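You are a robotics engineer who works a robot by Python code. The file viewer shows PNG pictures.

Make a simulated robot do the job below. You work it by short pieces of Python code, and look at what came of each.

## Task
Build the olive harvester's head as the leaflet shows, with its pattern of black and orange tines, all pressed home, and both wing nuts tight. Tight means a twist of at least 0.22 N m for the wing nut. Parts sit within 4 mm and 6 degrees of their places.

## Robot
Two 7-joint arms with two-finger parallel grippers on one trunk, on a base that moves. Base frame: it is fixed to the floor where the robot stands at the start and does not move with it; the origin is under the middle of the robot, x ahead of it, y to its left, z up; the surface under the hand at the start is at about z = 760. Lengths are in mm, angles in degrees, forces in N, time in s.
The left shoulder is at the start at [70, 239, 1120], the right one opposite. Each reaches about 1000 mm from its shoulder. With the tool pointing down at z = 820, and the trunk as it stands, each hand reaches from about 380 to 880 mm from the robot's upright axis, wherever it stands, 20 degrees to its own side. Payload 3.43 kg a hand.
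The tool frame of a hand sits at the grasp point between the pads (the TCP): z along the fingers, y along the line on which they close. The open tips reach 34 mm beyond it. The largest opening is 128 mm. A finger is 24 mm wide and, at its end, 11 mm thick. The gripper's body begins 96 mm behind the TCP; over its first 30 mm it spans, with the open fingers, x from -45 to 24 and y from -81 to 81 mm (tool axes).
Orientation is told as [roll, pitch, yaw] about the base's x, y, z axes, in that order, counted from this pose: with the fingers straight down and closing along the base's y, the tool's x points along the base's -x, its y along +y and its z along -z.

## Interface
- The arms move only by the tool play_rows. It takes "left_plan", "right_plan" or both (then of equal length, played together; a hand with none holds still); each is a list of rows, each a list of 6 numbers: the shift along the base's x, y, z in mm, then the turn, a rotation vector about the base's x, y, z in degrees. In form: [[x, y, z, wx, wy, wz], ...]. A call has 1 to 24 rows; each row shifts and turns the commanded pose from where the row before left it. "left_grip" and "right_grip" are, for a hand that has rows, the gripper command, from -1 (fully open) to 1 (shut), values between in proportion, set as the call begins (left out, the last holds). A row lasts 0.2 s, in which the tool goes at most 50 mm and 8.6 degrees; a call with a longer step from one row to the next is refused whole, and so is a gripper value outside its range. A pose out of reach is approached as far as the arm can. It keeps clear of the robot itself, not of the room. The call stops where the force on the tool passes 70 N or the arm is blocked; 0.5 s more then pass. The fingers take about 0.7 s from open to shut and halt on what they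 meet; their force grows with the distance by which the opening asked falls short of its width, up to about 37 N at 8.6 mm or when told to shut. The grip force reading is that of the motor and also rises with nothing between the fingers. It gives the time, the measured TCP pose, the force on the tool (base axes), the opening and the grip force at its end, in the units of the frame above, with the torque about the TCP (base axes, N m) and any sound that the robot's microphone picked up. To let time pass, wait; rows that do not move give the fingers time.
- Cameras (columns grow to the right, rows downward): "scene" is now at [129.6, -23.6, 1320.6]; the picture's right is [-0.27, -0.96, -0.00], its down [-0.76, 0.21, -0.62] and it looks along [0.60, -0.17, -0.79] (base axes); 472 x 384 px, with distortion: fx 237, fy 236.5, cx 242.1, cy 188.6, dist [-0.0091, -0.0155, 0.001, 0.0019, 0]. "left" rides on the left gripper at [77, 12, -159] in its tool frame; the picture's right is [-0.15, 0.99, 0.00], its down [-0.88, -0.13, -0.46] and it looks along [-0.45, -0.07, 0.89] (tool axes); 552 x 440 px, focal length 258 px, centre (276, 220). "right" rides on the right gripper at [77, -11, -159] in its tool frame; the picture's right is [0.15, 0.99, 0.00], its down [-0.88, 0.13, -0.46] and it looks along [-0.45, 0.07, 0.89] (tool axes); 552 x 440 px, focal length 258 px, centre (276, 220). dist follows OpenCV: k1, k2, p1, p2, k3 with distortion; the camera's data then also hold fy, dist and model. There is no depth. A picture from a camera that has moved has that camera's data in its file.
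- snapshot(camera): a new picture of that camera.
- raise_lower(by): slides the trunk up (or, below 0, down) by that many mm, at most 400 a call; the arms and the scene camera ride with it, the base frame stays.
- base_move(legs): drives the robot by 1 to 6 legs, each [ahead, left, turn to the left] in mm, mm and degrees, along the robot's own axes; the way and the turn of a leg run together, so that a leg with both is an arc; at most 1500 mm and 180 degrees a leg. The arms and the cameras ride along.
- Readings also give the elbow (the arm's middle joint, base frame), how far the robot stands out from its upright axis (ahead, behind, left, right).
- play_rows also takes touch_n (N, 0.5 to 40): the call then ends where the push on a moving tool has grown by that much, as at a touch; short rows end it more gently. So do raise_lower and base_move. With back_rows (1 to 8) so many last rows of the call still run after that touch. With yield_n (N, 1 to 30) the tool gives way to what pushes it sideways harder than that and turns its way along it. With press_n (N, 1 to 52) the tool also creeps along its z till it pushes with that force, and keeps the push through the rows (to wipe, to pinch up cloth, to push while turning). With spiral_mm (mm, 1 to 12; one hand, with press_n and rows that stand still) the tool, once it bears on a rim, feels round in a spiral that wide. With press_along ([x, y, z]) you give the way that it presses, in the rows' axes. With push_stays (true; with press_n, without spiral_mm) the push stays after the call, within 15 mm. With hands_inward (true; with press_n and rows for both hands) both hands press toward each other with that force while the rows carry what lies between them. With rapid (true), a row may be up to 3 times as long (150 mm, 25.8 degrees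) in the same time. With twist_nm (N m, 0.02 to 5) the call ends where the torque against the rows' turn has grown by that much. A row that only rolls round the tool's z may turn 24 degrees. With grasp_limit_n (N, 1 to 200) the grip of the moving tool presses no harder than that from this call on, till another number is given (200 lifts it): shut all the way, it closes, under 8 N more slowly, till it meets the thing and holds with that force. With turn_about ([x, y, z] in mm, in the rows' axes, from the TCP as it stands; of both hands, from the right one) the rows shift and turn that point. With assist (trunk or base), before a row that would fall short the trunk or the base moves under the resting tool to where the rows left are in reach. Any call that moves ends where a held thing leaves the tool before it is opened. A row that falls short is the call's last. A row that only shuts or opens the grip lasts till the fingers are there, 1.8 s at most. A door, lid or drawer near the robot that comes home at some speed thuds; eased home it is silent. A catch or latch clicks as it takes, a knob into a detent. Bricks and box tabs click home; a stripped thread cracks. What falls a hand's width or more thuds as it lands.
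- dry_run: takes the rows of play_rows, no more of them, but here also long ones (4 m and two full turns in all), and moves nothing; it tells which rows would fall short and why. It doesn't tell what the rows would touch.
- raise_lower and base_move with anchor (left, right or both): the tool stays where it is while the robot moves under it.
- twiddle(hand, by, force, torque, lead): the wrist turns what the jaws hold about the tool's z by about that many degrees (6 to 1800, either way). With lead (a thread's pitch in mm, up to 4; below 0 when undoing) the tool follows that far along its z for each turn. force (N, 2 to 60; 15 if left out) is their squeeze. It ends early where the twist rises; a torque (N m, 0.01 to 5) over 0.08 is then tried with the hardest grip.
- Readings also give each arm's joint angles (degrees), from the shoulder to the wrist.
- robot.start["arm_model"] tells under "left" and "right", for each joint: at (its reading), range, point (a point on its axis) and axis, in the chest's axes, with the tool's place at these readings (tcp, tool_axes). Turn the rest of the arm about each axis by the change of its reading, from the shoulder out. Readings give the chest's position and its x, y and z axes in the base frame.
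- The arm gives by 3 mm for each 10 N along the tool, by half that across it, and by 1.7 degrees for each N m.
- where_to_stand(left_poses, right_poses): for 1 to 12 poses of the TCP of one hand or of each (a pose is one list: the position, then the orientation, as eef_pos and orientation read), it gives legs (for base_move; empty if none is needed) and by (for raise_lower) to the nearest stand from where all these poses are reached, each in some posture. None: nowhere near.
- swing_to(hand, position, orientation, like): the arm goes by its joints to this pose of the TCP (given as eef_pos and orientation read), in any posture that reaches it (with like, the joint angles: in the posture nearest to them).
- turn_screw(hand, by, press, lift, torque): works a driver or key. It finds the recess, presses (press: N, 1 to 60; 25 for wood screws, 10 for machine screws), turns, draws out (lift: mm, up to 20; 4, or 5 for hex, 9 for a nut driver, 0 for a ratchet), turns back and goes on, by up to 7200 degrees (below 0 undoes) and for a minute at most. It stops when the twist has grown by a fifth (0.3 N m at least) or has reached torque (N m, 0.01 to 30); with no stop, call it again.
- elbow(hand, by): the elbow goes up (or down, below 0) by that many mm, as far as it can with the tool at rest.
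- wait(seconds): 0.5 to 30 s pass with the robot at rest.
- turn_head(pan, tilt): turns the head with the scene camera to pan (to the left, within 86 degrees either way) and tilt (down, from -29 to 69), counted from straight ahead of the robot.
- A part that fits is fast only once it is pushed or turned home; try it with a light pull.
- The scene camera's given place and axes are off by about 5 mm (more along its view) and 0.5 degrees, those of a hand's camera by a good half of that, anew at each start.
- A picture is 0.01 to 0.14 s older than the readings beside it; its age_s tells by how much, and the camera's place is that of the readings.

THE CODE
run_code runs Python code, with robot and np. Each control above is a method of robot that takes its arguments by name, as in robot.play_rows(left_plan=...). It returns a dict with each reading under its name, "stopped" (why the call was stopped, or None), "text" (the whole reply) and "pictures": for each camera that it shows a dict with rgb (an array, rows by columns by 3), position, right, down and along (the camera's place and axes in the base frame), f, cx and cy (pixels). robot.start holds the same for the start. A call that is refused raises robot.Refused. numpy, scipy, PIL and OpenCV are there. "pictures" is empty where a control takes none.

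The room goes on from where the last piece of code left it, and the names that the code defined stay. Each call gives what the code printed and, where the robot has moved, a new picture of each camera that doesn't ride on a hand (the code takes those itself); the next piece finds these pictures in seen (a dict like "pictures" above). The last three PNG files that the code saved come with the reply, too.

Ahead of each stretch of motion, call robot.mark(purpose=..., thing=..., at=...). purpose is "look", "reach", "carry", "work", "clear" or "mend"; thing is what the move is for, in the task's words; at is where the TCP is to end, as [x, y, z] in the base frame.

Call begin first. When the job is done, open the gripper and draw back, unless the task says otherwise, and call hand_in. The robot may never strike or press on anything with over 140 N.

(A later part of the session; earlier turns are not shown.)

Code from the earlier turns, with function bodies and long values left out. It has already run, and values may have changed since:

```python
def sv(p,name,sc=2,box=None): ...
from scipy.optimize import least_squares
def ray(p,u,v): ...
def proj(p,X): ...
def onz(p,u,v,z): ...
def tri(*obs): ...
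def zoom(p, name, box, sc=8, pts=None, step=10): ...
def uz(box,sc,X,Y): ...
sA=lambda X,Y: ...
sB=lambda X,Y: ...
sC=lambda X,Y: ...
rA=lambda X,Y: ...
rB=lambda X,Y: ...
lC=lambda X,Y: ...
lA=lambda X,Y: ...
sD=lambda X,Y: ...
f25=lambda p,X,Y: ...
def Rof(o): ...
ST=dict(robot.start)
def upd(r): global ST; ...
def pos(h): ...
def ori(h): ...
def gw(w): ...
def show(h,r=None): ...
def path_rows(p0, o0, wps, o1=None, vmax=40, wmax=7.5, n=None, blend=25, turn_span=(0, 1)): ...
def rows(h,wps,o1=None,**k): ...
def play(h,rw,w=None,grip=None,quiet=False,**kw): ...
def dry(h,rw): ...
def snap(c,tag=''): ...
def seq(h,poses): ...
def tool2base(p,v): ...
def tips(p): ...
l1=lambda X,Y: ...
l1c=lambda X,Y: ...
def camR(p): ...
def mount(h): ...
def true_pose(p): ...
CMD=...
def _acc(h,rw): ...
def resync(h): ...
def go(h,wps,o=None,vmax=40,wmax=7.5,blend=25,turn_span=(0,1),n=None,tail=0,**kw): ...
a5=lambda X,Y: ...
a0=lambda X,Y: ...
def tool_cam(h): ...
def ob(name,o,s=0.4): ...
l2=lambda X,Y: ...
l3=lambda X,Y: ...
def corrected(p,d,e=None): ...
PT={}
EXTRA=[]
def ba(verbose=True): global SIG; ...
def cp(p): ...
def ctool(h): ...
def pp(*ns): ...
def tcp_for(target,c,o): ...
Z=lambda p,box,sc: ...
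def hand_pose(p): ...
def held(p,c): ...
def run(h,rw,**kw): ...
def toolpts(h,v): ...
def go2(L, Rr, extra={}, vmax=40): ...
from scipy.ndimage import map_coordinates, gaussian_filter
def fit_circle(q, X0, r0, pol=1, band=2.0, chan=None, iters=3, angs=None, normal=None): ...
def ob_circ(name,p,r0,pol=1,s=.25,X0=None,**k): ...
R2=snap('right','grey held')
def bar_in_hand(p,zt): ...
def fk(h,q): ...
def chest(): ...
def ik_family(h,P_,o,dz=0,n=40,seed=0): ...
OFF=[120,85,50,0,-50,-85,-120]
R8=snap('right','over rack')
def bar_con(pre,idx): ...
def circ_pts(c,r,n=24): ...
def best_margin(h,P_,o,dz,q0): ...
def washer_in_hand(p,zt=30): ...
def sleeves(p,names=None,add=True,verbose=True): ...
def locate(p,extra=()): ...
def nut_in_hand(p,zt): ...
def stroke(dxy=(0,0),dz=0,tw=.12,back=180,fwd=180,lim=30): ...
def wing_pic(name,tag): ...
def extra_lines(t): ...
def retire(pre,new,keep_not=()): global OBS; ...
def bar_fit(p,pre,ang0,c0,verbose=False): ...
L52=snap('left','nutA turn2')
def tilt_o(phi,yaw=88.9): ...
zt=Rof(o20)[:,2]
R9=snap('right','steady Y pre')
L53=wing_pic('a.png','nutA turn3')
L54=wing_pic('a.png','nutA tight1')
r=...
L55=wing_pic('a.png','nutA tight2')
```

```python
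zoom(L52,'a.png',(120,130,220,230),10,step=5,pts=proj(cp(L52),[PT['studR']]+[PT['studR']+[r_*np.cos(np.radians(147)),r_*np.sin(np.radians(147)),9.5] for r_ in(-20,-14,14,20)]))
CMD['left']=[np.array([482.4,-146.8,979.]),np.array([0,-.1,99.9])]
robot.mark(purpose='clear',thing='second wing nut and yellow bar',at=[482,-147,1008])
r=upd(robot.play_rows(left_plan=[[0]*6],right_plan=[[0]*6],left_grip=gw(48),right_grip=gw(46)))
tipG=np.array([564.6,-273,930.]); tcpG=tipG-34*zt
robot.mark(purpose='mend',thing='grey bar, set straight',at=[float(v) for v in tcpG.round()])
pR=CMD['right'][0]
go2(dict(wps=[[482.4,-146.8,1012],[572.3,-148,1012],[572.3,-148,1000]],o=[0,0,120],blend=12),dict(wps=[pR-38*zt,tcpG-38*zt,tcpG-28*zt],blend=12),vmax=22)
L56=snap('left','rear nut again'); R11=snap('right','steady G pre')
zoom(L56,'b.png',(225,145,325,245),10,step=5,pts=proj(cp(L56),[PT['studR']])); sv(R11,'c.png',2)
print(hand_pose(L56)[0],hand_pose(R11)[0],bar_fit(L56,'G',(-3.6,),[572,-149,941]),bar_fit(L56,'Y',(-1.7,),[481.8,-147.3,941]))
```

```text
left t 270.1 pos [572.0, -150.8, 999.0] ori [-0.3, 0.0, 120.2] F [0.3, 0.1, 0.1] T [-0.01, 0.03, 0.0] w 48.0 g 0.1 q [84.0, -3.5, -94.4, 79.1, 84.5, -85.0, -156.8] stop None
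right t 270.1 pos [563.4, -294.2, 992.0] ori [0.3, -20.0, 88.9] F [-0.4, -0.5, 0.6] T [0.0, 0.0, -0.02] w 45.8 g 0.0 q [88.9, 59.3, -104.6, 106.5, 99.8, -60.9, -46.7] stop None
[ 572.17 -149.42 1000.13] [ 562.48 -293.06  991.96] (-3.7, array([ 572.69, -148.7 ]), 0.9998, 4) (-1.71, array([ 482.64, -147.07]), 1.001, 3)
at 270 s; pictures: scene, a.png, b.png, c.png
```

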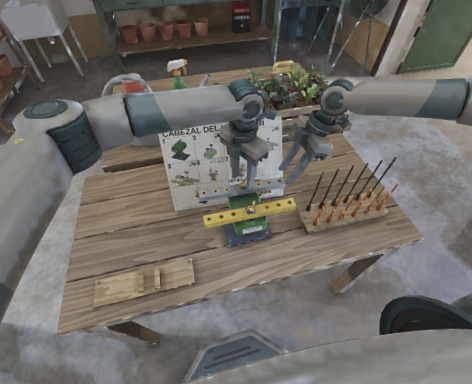

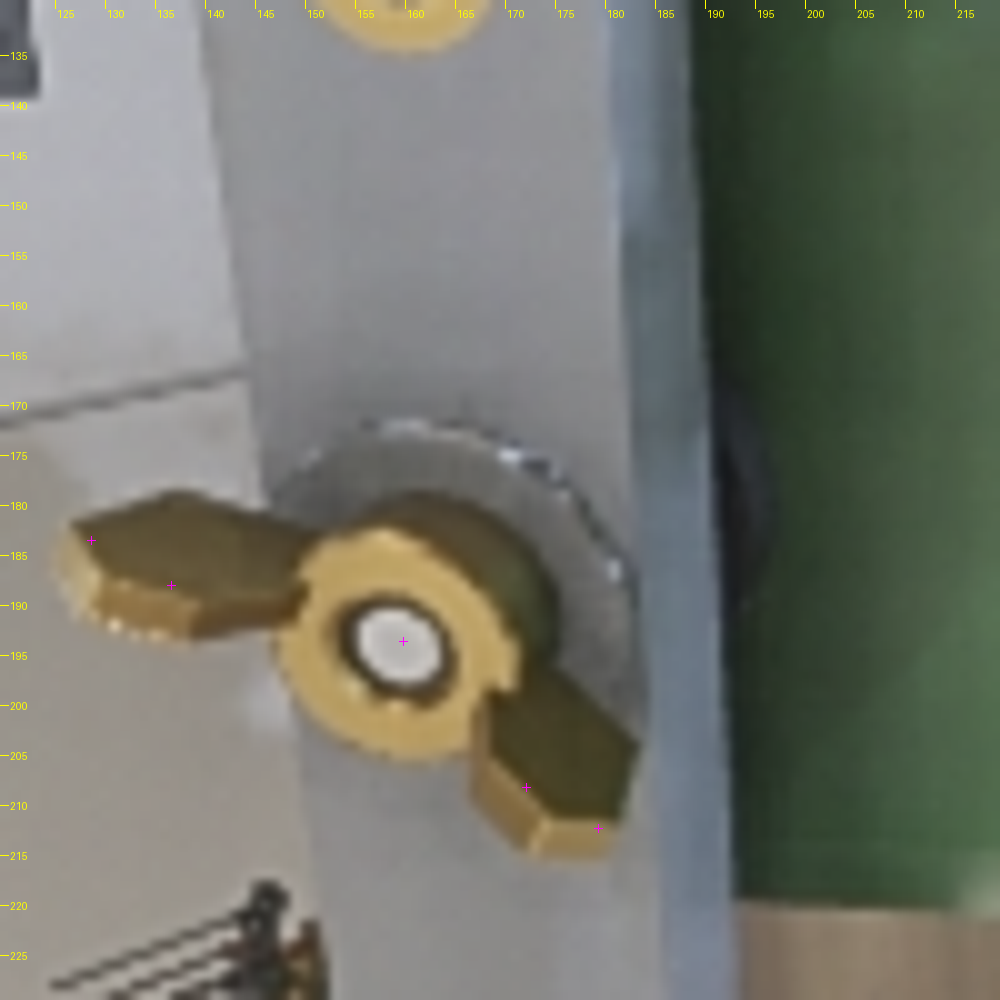

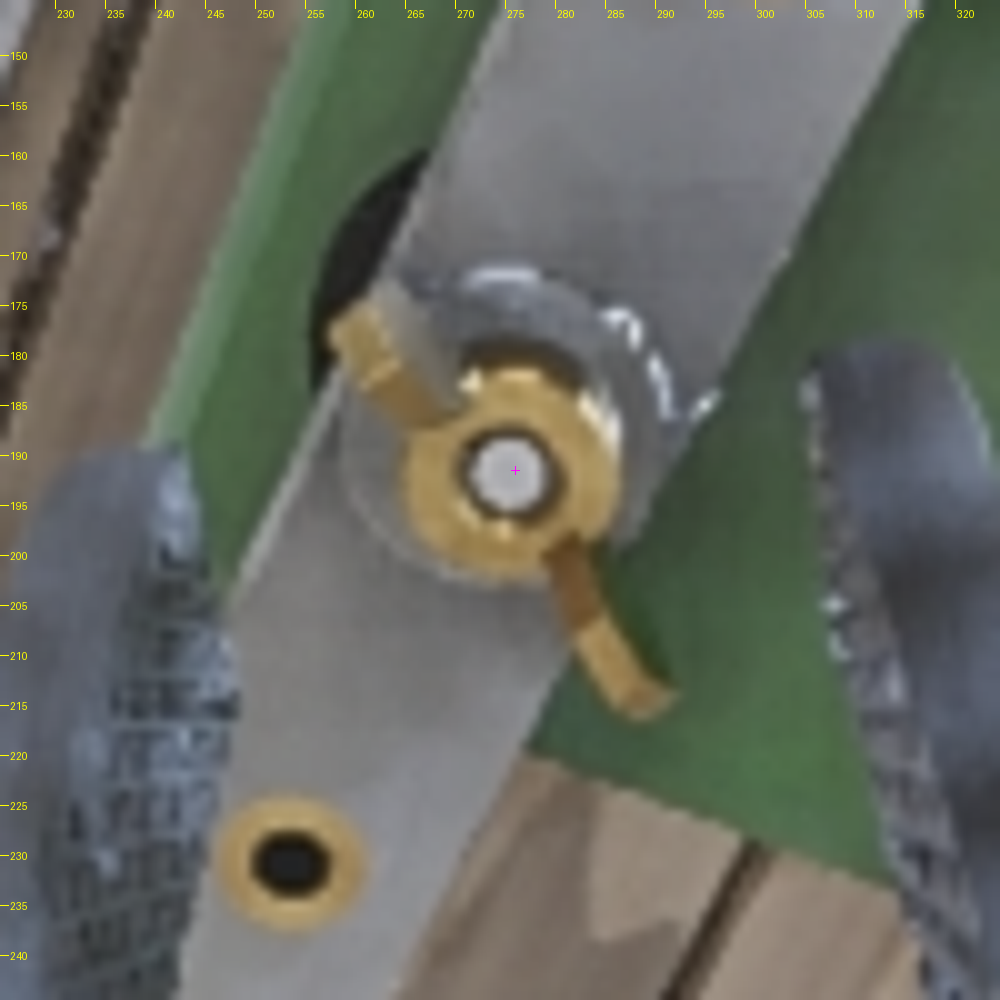

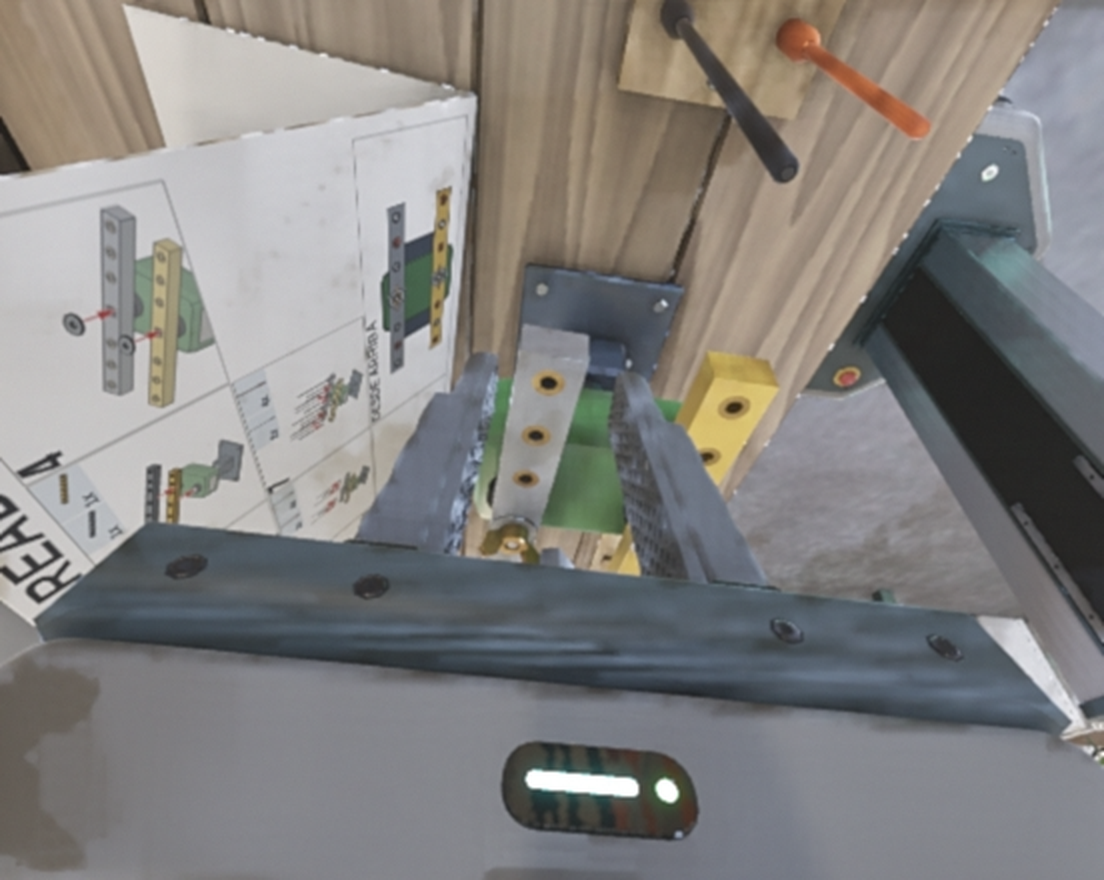

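```python
go2(dict(wps=[[572.4,-147.6,979.3]]),dict(wps=[tcpG+[1,0,0]]),vmax=11)
r=upd(robot.play_rows(left_plan=[[0]*6],right_plan=[[0]*6],left_grip=1,right_grip=gw(32.5))); show('left'); show('right')
r=run('right',[[1,0,0,0,0,0]]*6+[[0]*6]*2,touch_n=8); show('left')
L57=snap('left','nudge 1'); print(bar_fit(L57,'G',(-3.6,-2.4,-1.1),[572,-149,941]),bar_fit(L57,'Y',(-1.7,),[481.8,-147.3,941]))
zoom(L57,'b.png',(225,145,325,245),8,step=5)
```

```text
left t 272.1 pos [571.2, -148.9, 980.0] ori [-0.3, 0.0, 120.2] F [0.1, 0.4, -1.4] T [0.01, -0.03, -0.02] w 48.0 g 0.1 q [82.3, -3.5, -95.2, 78.5, 83.1, -83.9, -157.1] stop None
right t 272.1 pos [564.4, -283.0, 963.1] ori [0.3, -20.0, 89.0] F [0.1, -0.2, 0.3] T [-0.04, 0.03, 0.0] w 45.8 g 0.0 q [85.9, 57.5, -105.0, 105.5, 97.5, -58.2, -45.8] stop None
left t 272.7 pos [571.0, -149.1, 980.0] ori [-0.1, -0.2, 120.4] F [-2.0, -0.8, 0.4] T [0.06, -0.09, 0.19] w 17.0 g 36.9 q [82.3, -3.4, -95.2, 78.5, 83.1, -83.8, -157.0] stop None
right t 272.7 pos [563.2, -282.6, 964.0] ori [0.3, -20.0, 88.8] F [-0.6, 0.1, -0.2] T [0.02, 0.0, -0.02] w 32.8 g 0.0 q [86.0, 57.6, -104.9, 105.4, 97.7, -58.3, -46.1] stop None
right t 274.4 pos [569.5, -285.4, 962.3] ori [0.6, -20.0, 88.9] F [-1.6, -0.7, -1.2] T [0.0, 0.02, 0.02] w 32.9 g 1.2 q [85.8, 57.0, -104.7, 104.2, 98.3, -58.7, -46.9] stop None
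left t 274.4 pos [571.0, -149.0, 979.9] ori [0.2, 0.2, 120.5] F [-3.0, -0.1, -0.1] T [0.09, -0.1, 0.24] w 17.0 g 36.9 q [82.2, -3.3, -95.1, 78.5, 83.1, -83.7, -156.9] stop None
(-2.18, array([ 572.08, -148.03]), 0.9976, 3) (-1.67, array([ 482.17, -146.41]), 0.9989, 4)
at 274 s; pictures: scene, b.png
```

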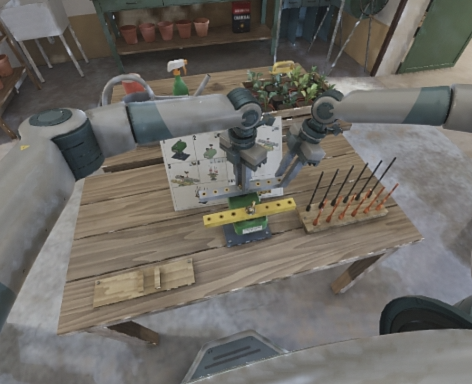

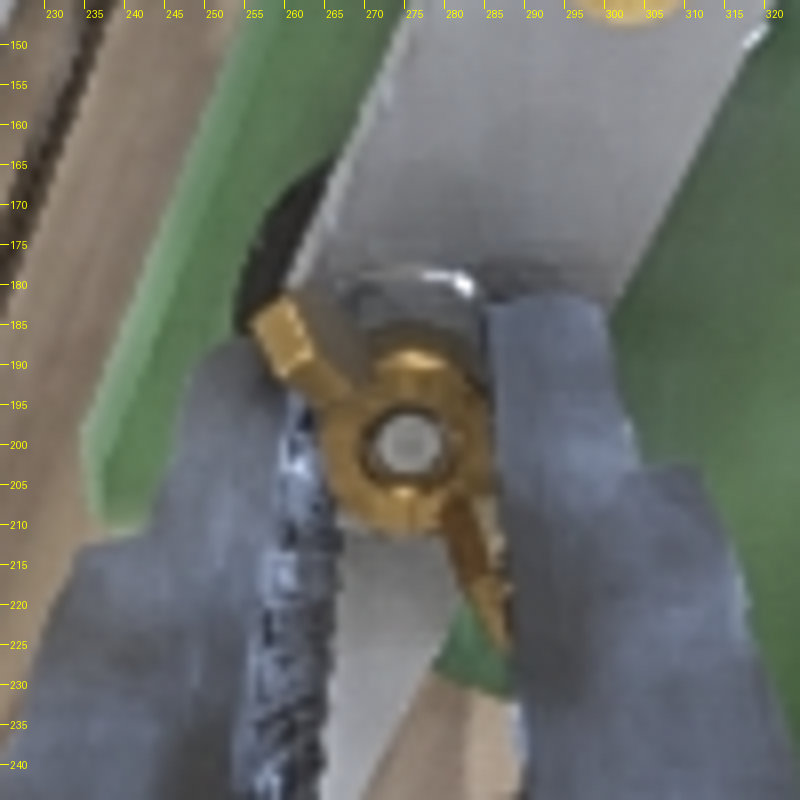

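```python
r=run('right',[[.8,0,0,0,0,0]]*3,touch_n=8)
robot.mark(purpose='work',thing='rear wing nut, grey bar steadied',at=[572,-148,979])
for k in range(5):
    r=play('left',[[0,0,0,0,0,-.5]]*2+[[0]*6]*4); print(extra_lines(r['text']))
    if r['stopped'] or ST['left_torque'][2]>.4: break
L58=snap('left','nudge 2'); print(bar_fit(L58,'G',(-2.4,-1.1),[572,-149,941]),bar_fit(L58,'Y',(-1.7,),[481.8,-147.3,941]))
zoom(L58,'b.png',(225,145,325,245),8,step=5)
```

```text
right t 275.5 pos [572.8, -283.9, 963.5] ori [0.4, -19.9, 89.2] F [-4.4, -0.1, -0.1] T [-0.05, 0.05, 0.1] w 33.3 g 2.0 q [85.8, 56.6, -104.5, 103.5, 98.6, -59.0, -47.3] stop None
left t 276.7 pos [571.0, -149.1, 980.0] ori [0.1, 0.1, 120.1] F [-2.6, 0.1, 4.6] T [0.01, -0.02, 0.35] w 17.0 g 37.2 q [82.2, -3.4, -95.1, 78.4, 83.1, -83.8, -157.4] stop None
[]
left t 278.0 pos [571.1, -149.3, 980.0] ori [-0.1, 0.0, 119.2] F [-2.1, -0.6, 1.7] T [-0.03, 0.03, 0.57] w 16.8 g 36.7 q [82.2, -3.5, -95.1, 78.2, 83.2, -83.9, -158.3] stop None
[]
(0.13, array([ 573.6 , -149.15]), 0.9966, 3) (-1.65, array([ 483.74, -147.66]), 0.9974, 4)
at 278 s; pictures: scene, b.png
```

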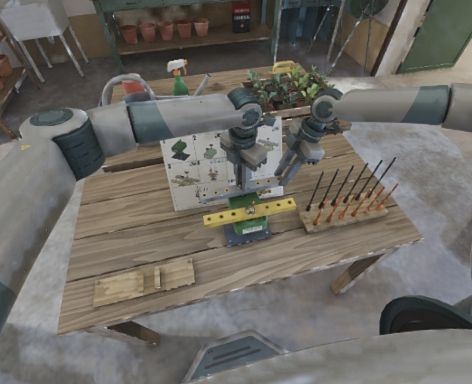

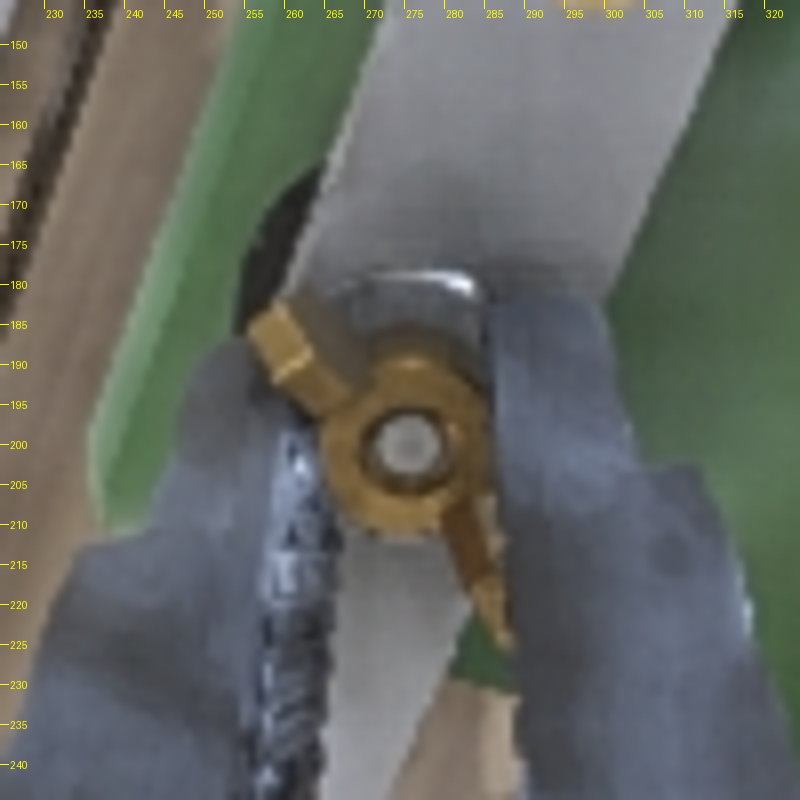

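```python
robot.mark(purpose='mend',thing='grey bar, set straight',at=[570,-284,962])
r=run('right',[[-.9,0,0,0,0,0]]*4+[[0]*6]*2,w=30.2); show('left')
L59=snap('left','nudge 3'); print(bar_fit(L59,'G',(-1.1,0),[572.5,-149,941]),bar_fit(L59,'Y',(-1.7,),[482.5,-147.3,941]),CMD['right'])
```

```text
right t 279.6 pos [569.5, -285.1, 964.1] ori [0.3, -20.3, 88.9] F [2.5, -0.1, 0.1] T [0.0, -0.07, 0.0] w 30.2 g 1.0 q [85.6, 57.2, -104.4, 104.3, 98.2, -58.6, -46.8] stop None
left t 279.6 pos [571.1, -149.3, 979.9] ori [-0.1, -0.1, 119.2] F [-2.6, -0.9, 2.7] T [0.05, 0.03, 0.49] w 16.8 g 36.5 q [82.3, -3.5, -95.1, 78.2, 83.2, -83.9, -158.4] stop None
(-1.02, array([ 573.62, -149.16]), 0.9965, 3) (-1.67, array([ 483.81, -147.67]), 0.9971, 4) [array([ 570.4 , -284.63,  961.95]), array([  0.4 , -20.  ,  88.83])]
at 280 s; pictures: scene
```

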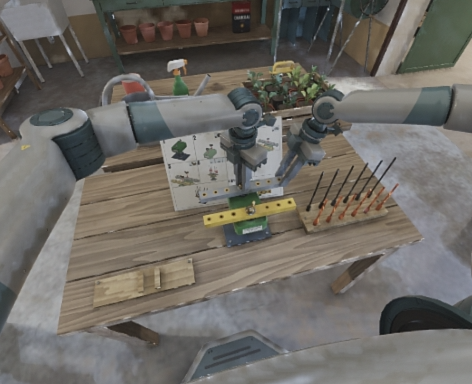

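```python
BT=[np.array([522.7-.98*k,-382.1-50*k,992.]) for k in range(6)]; OT=[np.array([463.1-.98*k,-380.8-50*k,932.]) for k in range(6)]
allp=np.array(BT+OT); base=allp*[1,1,0]+[0,0,782]
zoom(R8,'a.png',(255,0,375,215),6,pts=proj(cp(R8),np.r_[allp,base]))
def tine_outline(b,zs=(782,800,806)): return np.concatenate([circ_pts([b[0],b[1],z_],r_,12) for z_,r_ in zip(zs,(7,7,4))])
zoom(R2,'b.png',(0,55,165,270),6,pts=proj(cp(R2),np.concatenate([tine_outline(b) for b in (OT[3],OT[2],OT[1],BT[2])])))
zoom(R11,'c.png',(315,0,475,100),8,pts=proj(cp(R11),np.r_[tine_outline(BT[0]),tine_outline(OT[0]),[BT[0],OT[0]]]))
```

```text
at 280 s; pictures: a.png, b.png, c.png
```

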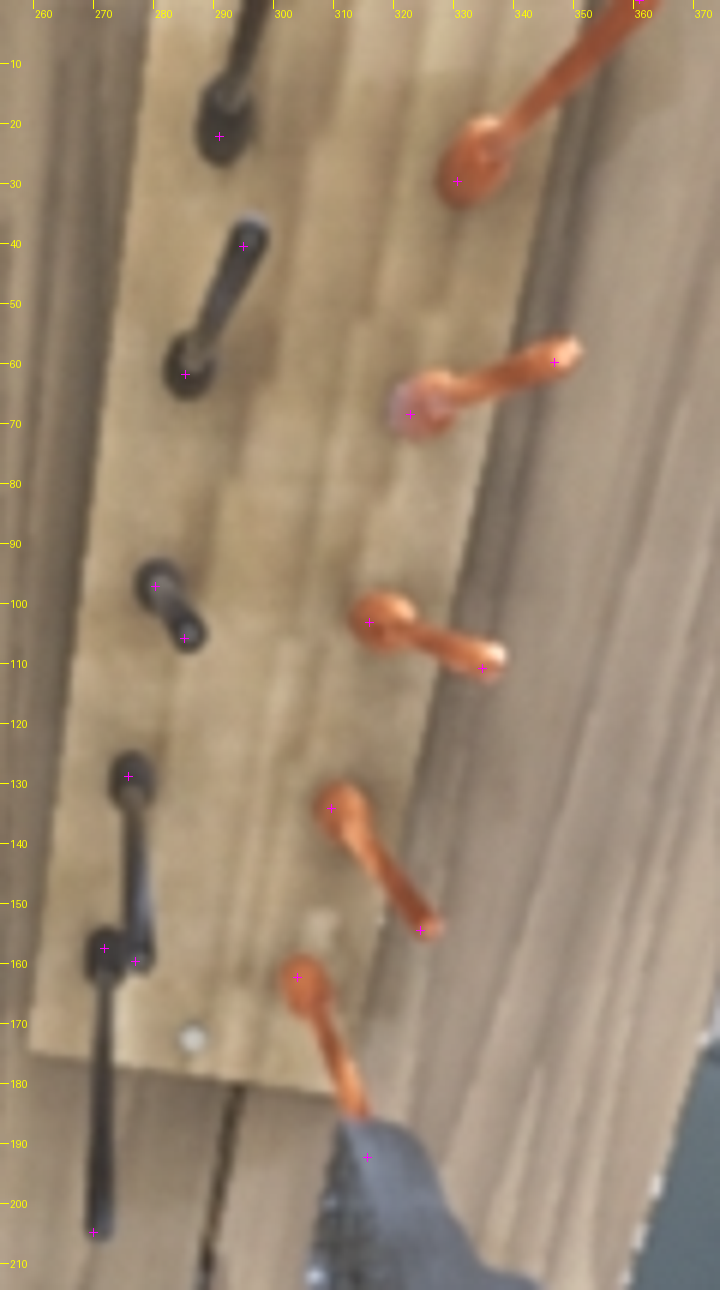

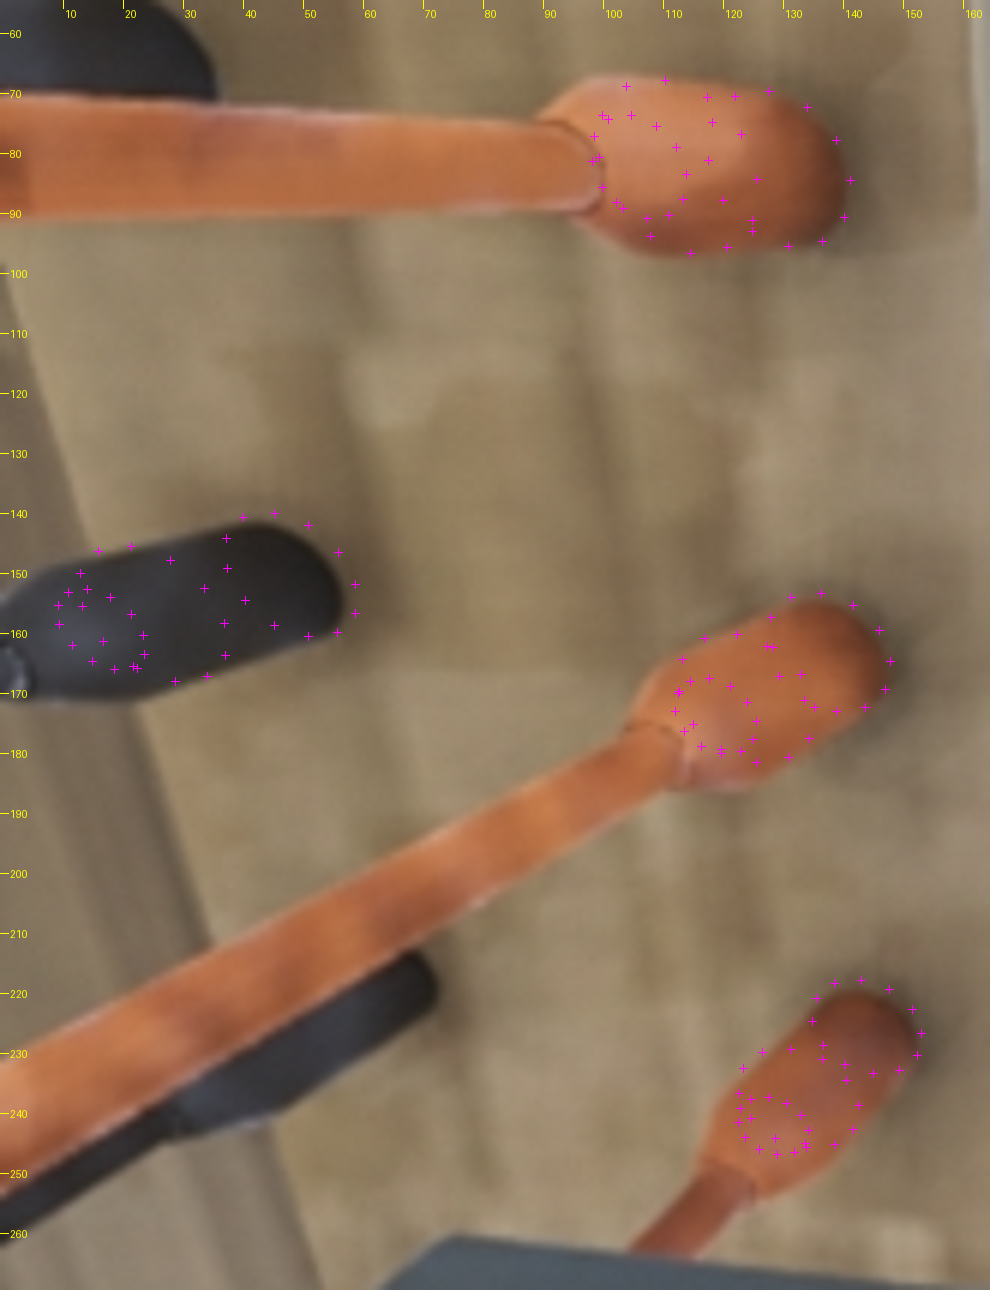

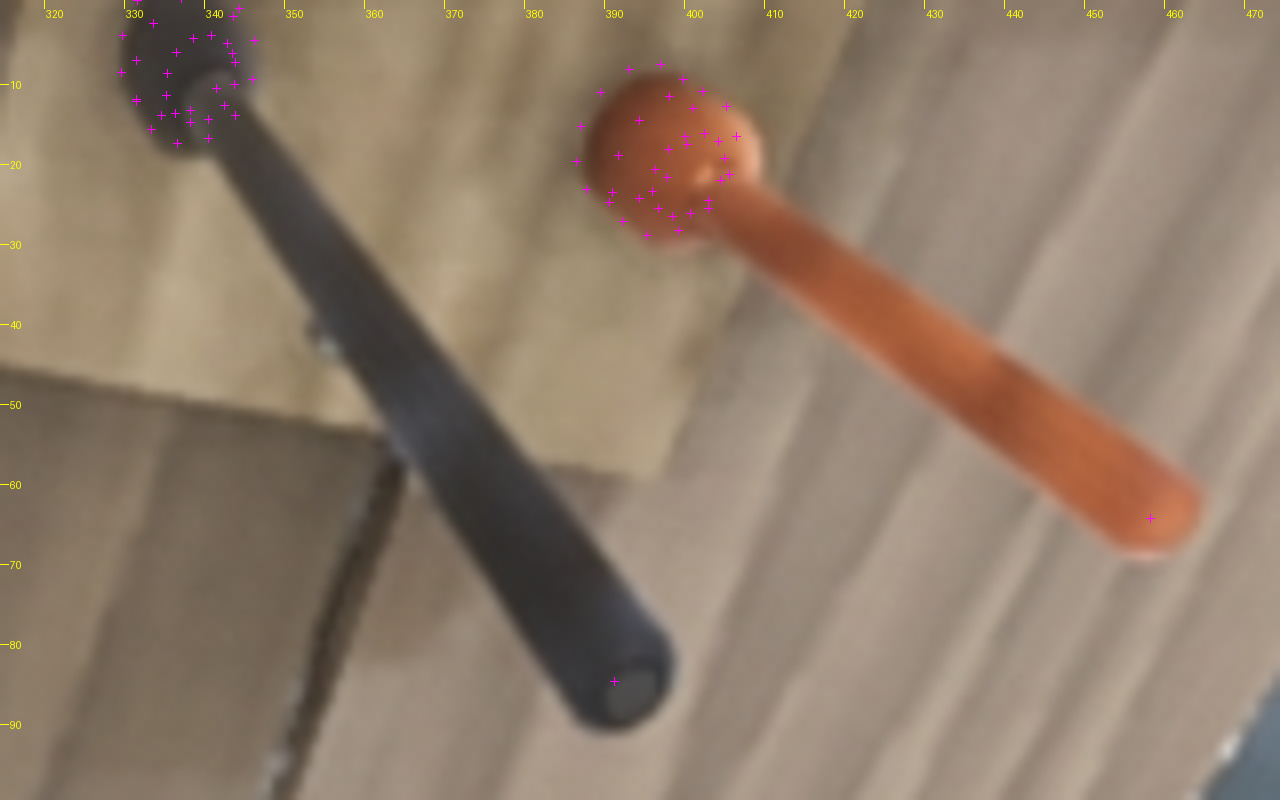

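```python
CMD['left']=[np.array([572.,-148.5,979.5]),np.array([0,0,118.])]
robot.mark(purpose='clear',thing='wing nut and grey bar',at=[572,-148,1015])
r=upd(robot.play_rows(left_plan=[[0]*6],right_plan=[[0]*6],left_grip=gw(48),right_grip=gw(40)))
pR=CMD['right'][0]; GZ=924.
robot.mark(purpose='reach',thing='black tine',at=[522.5,-382,GZ])
go2(dict(wps=[[572,-148.5,1030],[520,100,1040],[500,250,1040]],o=[0,0,-120],blend=30,turn_span=(.1,1)),
    dict(wps=[pR-36*zt,[524,-325,990],[523,-335,GZ],[522.5,-382,GZ]],o=[0,0,88.9],blend=18,turn_span=(.1,.6)),vmax=36)
R12=snap('right','black0 pre'); sv(R12,'a.png',2.5); print(hand_pose(R12)[0])
```

```text
left t 285.6 pos [501.0, 250.3, 1041.8] ori [-0.1, 0.0, -119.8] F [-0.2, -0.2, 0.1] T [0.0, 0.01, 0.0] w 47.9 g 0.1 q [85.1, 52.3, -88.9, 123.4, 85.8, -89.3, -48.8] stop None
right t 285.6 pos [521.6, -381.1, 924.7] ori [0.0, 0.1, 88.9] F [-0.5, 0.1, -0.8] T [0.0, 0.03, 0.01] w 40.2 g 0.1 q [88.4, 61.9, -112.2, 111.4, 80.0, -68.4, -37.3] stop None
[ 521.32 -381.12  924.83]
at 286 s; pictures: scene, a.png
```

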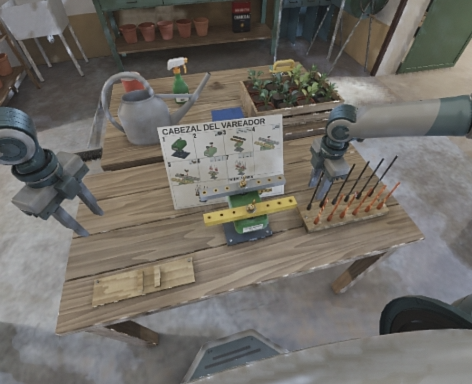

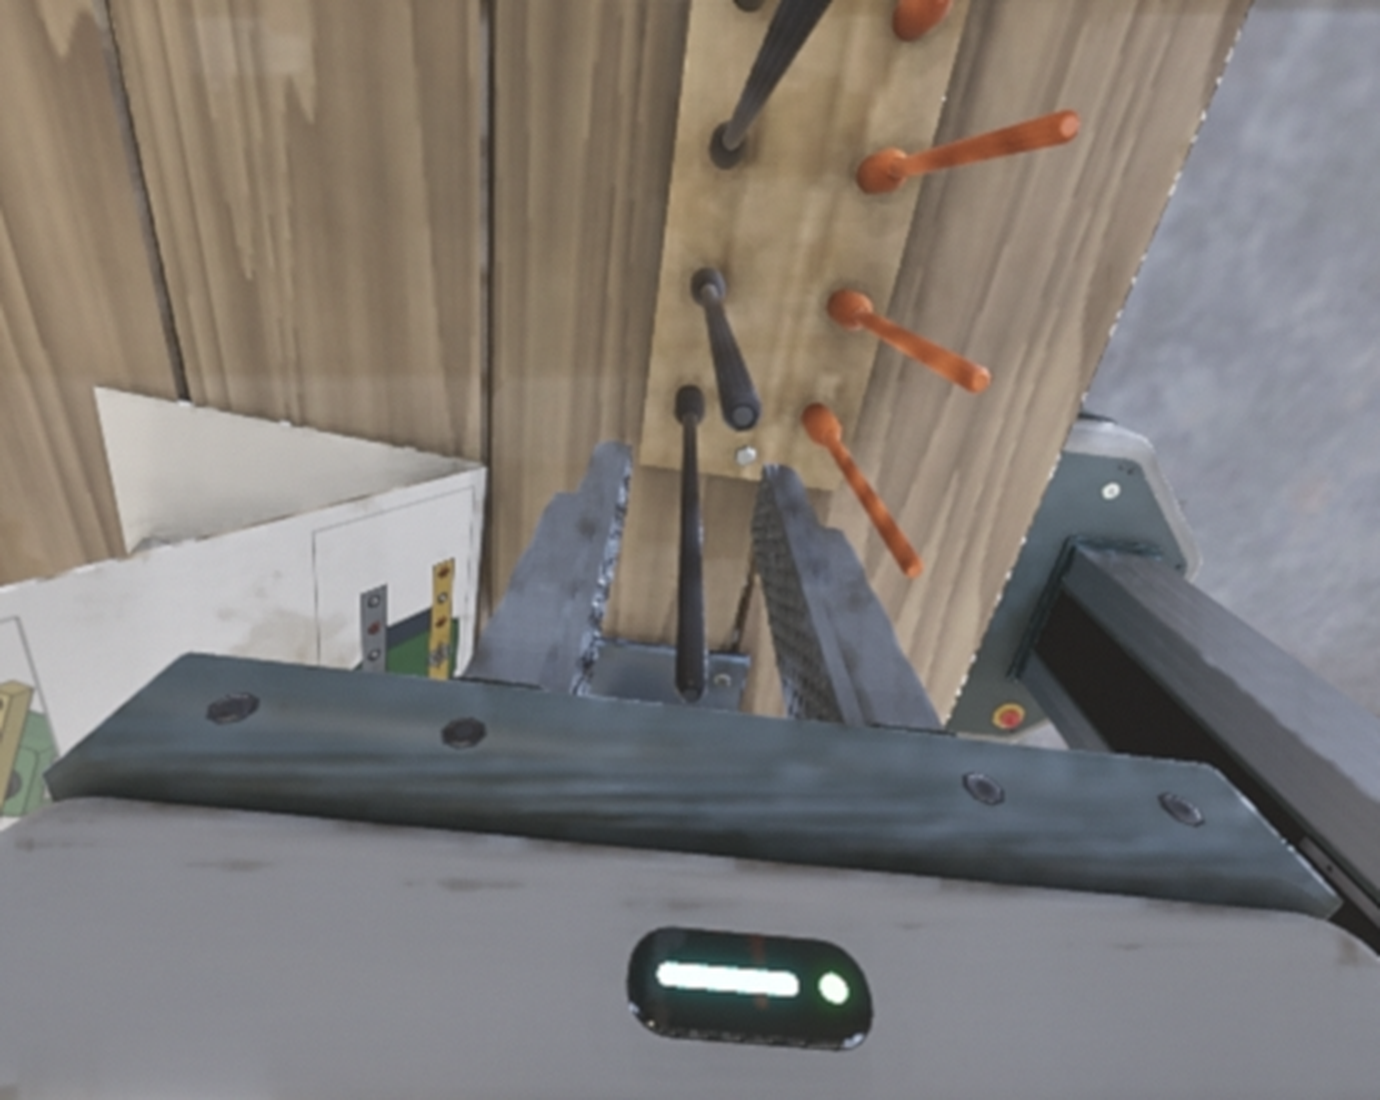

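```python
run('right',[[0]*6],grip=1,grasp_limit_n=200)
R13=snap('right','black0 gripped'); zoom(R13,'a.png',(245,140,310,290),8,step=5)
robot.mark(purpose='carry',thing='black tine',at=[574.3,-28.8,1081])
run('right',[[0,0,3,0,0,0],[0,0,6,0,0,0],[0,0,10,0,0,0],[0,0,11,0,0,0],[0,0,5,0,0,0]])
R14=snap('right','black0 out'); zoom(R14,'b.png',(245,140,310,290),8,step=5)
S3=snap('scene','black0 out'); zoom(S3,'c.png',(290,110,370,220),9,pts=proj(cp(S3),toolpts('right',[[0,0,z_] for z_ in(0,140,160)])))
```

```text
right t 286.6 pos [521.9, -381.2, 924.8] ori [-0.1, 0.0, 88.9] F [0.8, 0.9, 0.5] T [0.03, -0.11, 0.04] w 5.4 g 36.8 q [88.4, 62.0, -112.2, 111.4, 79.9, -68.3, -37.4] stop None
right t 288.1 pos [521.8, -381.3, 960.9] ori [0.1, 0.1, 88.9] F [-0.4, -0.8, -0.8] T [-0.01, -0.01, 0.02] w 5.4 g 37.1 q [91.5, 63.3, -110.2, 113.2, 82.8, -72.4, -38.0] stop None
at 288 s; pictures: scene, a.png, b.png, c.png
```

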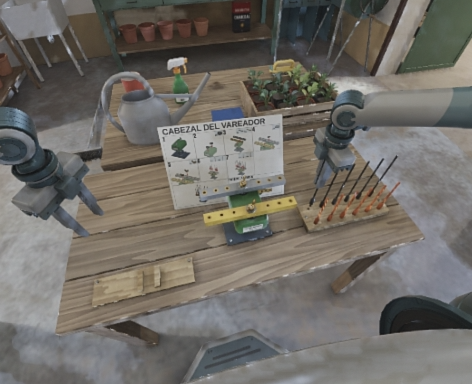

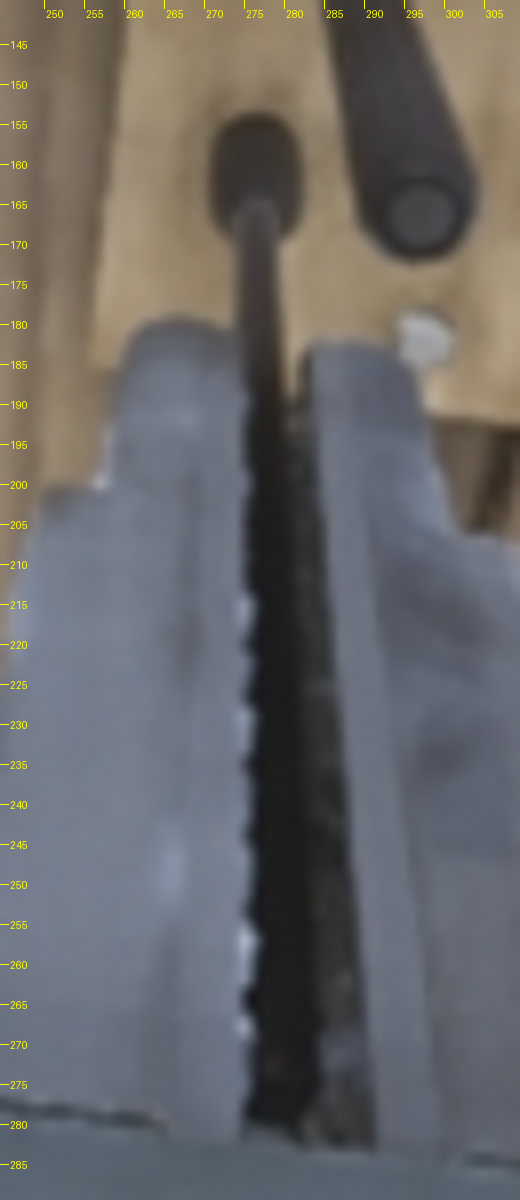

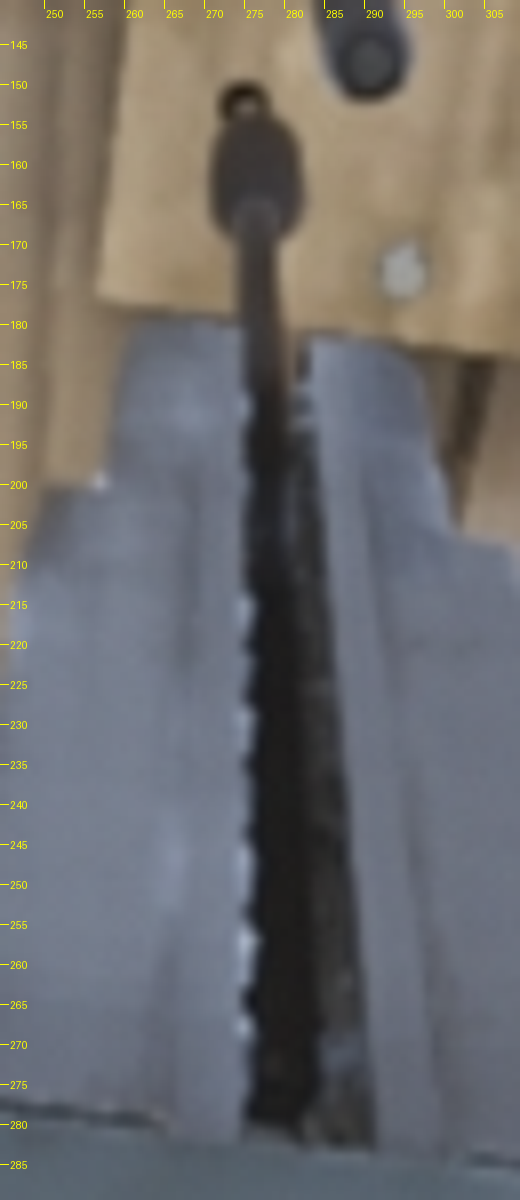

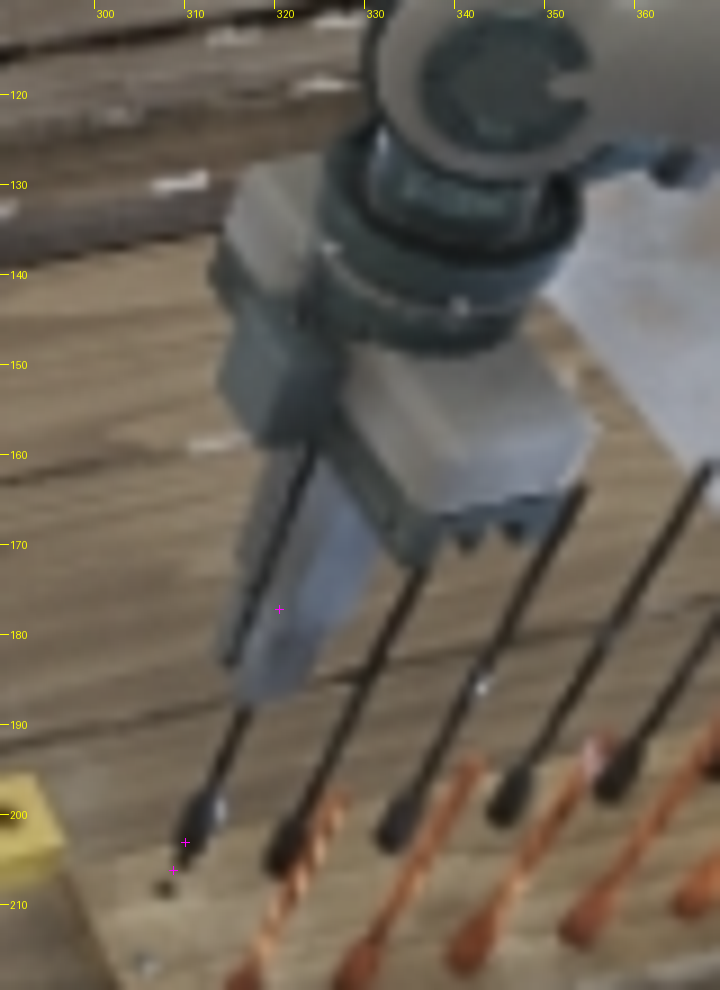

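```python
def hub_fit(p,col,z0,r=6.9,x0=(0,0),show_=None):
    # near rim of the hub's foot, in tool axes
    T=ctool('right'); g=p['rgb'].astype(float); g=g.mean(2) if col=='B' else g@np.array([-1.,1,0])
    c=np.array([x0[0],x0[1],z0],float); A=np.radians(np.arange(-95,96,7.5)-8); U=np.stack([np.cos(A),np.sin(A),0*A],1)
    for it in range(4):
        b=3.5 if it==0 else 2.2; rs=np.linspace(r-b,r+b,41); pts=[]
        for u_ in U:
            uv=proj(T,c+rs[:,None]*u_); v=gaussian_filter(map_coordinates(g,[uv[:,1],uv[:,0]],order=1),2,mode='nearest'); d=np.gradient(v); k=d.argmax(); w=np.clip(d-d[k]*.5,0,None)
            if d[k]>0: pts.append((c+(w@rs/w.sum())*u_)[:2])
        pts=np.array(pts); s=least_squares(lambda x:np.r_[np.linalg.norm(pts-x[:2],axis=1)-x[2],(x[2]-r)*3],[c[0],c[1],r],loss='soft_l1',f_scale=.2); c[:2]=s.x[:2]
    print('  hub',c,'r %.2f e %.2f'%(s.x[2],np.sqrt(np.mean(s.fun**2)))); return c
z0=hand_pose(R13)[0][2]-784; print(z0)
for p in (R12,R13,R14): hub=hub_fit(p,'B',z0)
hub=hub_fit(R13,'B',z0); print('in world',held(R13,hub))
print(fit_circle(cp(R14),[522.7,-382.1,784],4,1,band=2,angs=np.arange(170,371,10)))
retire('Y','oY',[L53,L54,L55,R9]); EXTRA[-1]=bar_con('oY',[0,1,2,4,5,6])
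def set_bar(pre,c,ang):
    for i,s_ in enumerate(OFF):
        if s_: PT['%s%d'%(pre,i)]=np.array(c,float)+s_*np.array([-np.sin(np.radians(ang)),np.cos(np.radians(ang)),0])
set_bar('G',[572,-149,941],-1.05); set_bar('Y',[481.9,-147.3,941],-1.7)
O89=[0,0,88.9]
def hover(name,hub,h=24): return tcp_for(PT[name]+[0,0,h],hub,O89)
tg=hover('G0',hub); p=CMD['right'][0]; print(tg)
rw=path_rows(*CMD['right'],[[p[0],p[1],1060],[535,-300,1140],[tg[0],tg[1],1142],tg],O89,vmax=36,blend=22)
if 'every row' in dry('right',rw)['text']:
    run('right',rw)
    R15=snap('right','black0 hover'); sv(R15,'a.png',2.5); zoom(R15,'b.png',(245,110,310,195),12,step=5,pts=proj(cp(R15),[PT['G0'],PT['G1']]))
```

```text
139.68996344985203
  hub [  1.66  -1.56 139.69] r 6.70 e 0.15
  hub [  1.57  -0.22 139.69] r 6.78 e 0.11
  hub [  1.67  -0.2  139.69] r 6.65 e 0.71
  hub [  1.57  -0.22 139.69] r 6.78 e 0.11
in world [ 521.31 -382.46  784.  ]
(array([ 522.67, -380.13,  784.  ]), np.float64(4.428285846873473), 0.06515719121553461, 21)
[ 574.    -27.45 1104.69]
16 rows: every row is in reach
right t 292.5 pos [572.6, -27.0, 1103.9] ori [0.1, 0.1, 88.9] F [-0.1, -0.9, 0.1] T [0.02, 0.01, 0.01] w 5.4 g 37.6 q [101.7, 19.3, -100.9, 101.1, 99.4, -81.2, -8.9] stop None
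at 292 s; pictures: scene, a.png, b.png
```

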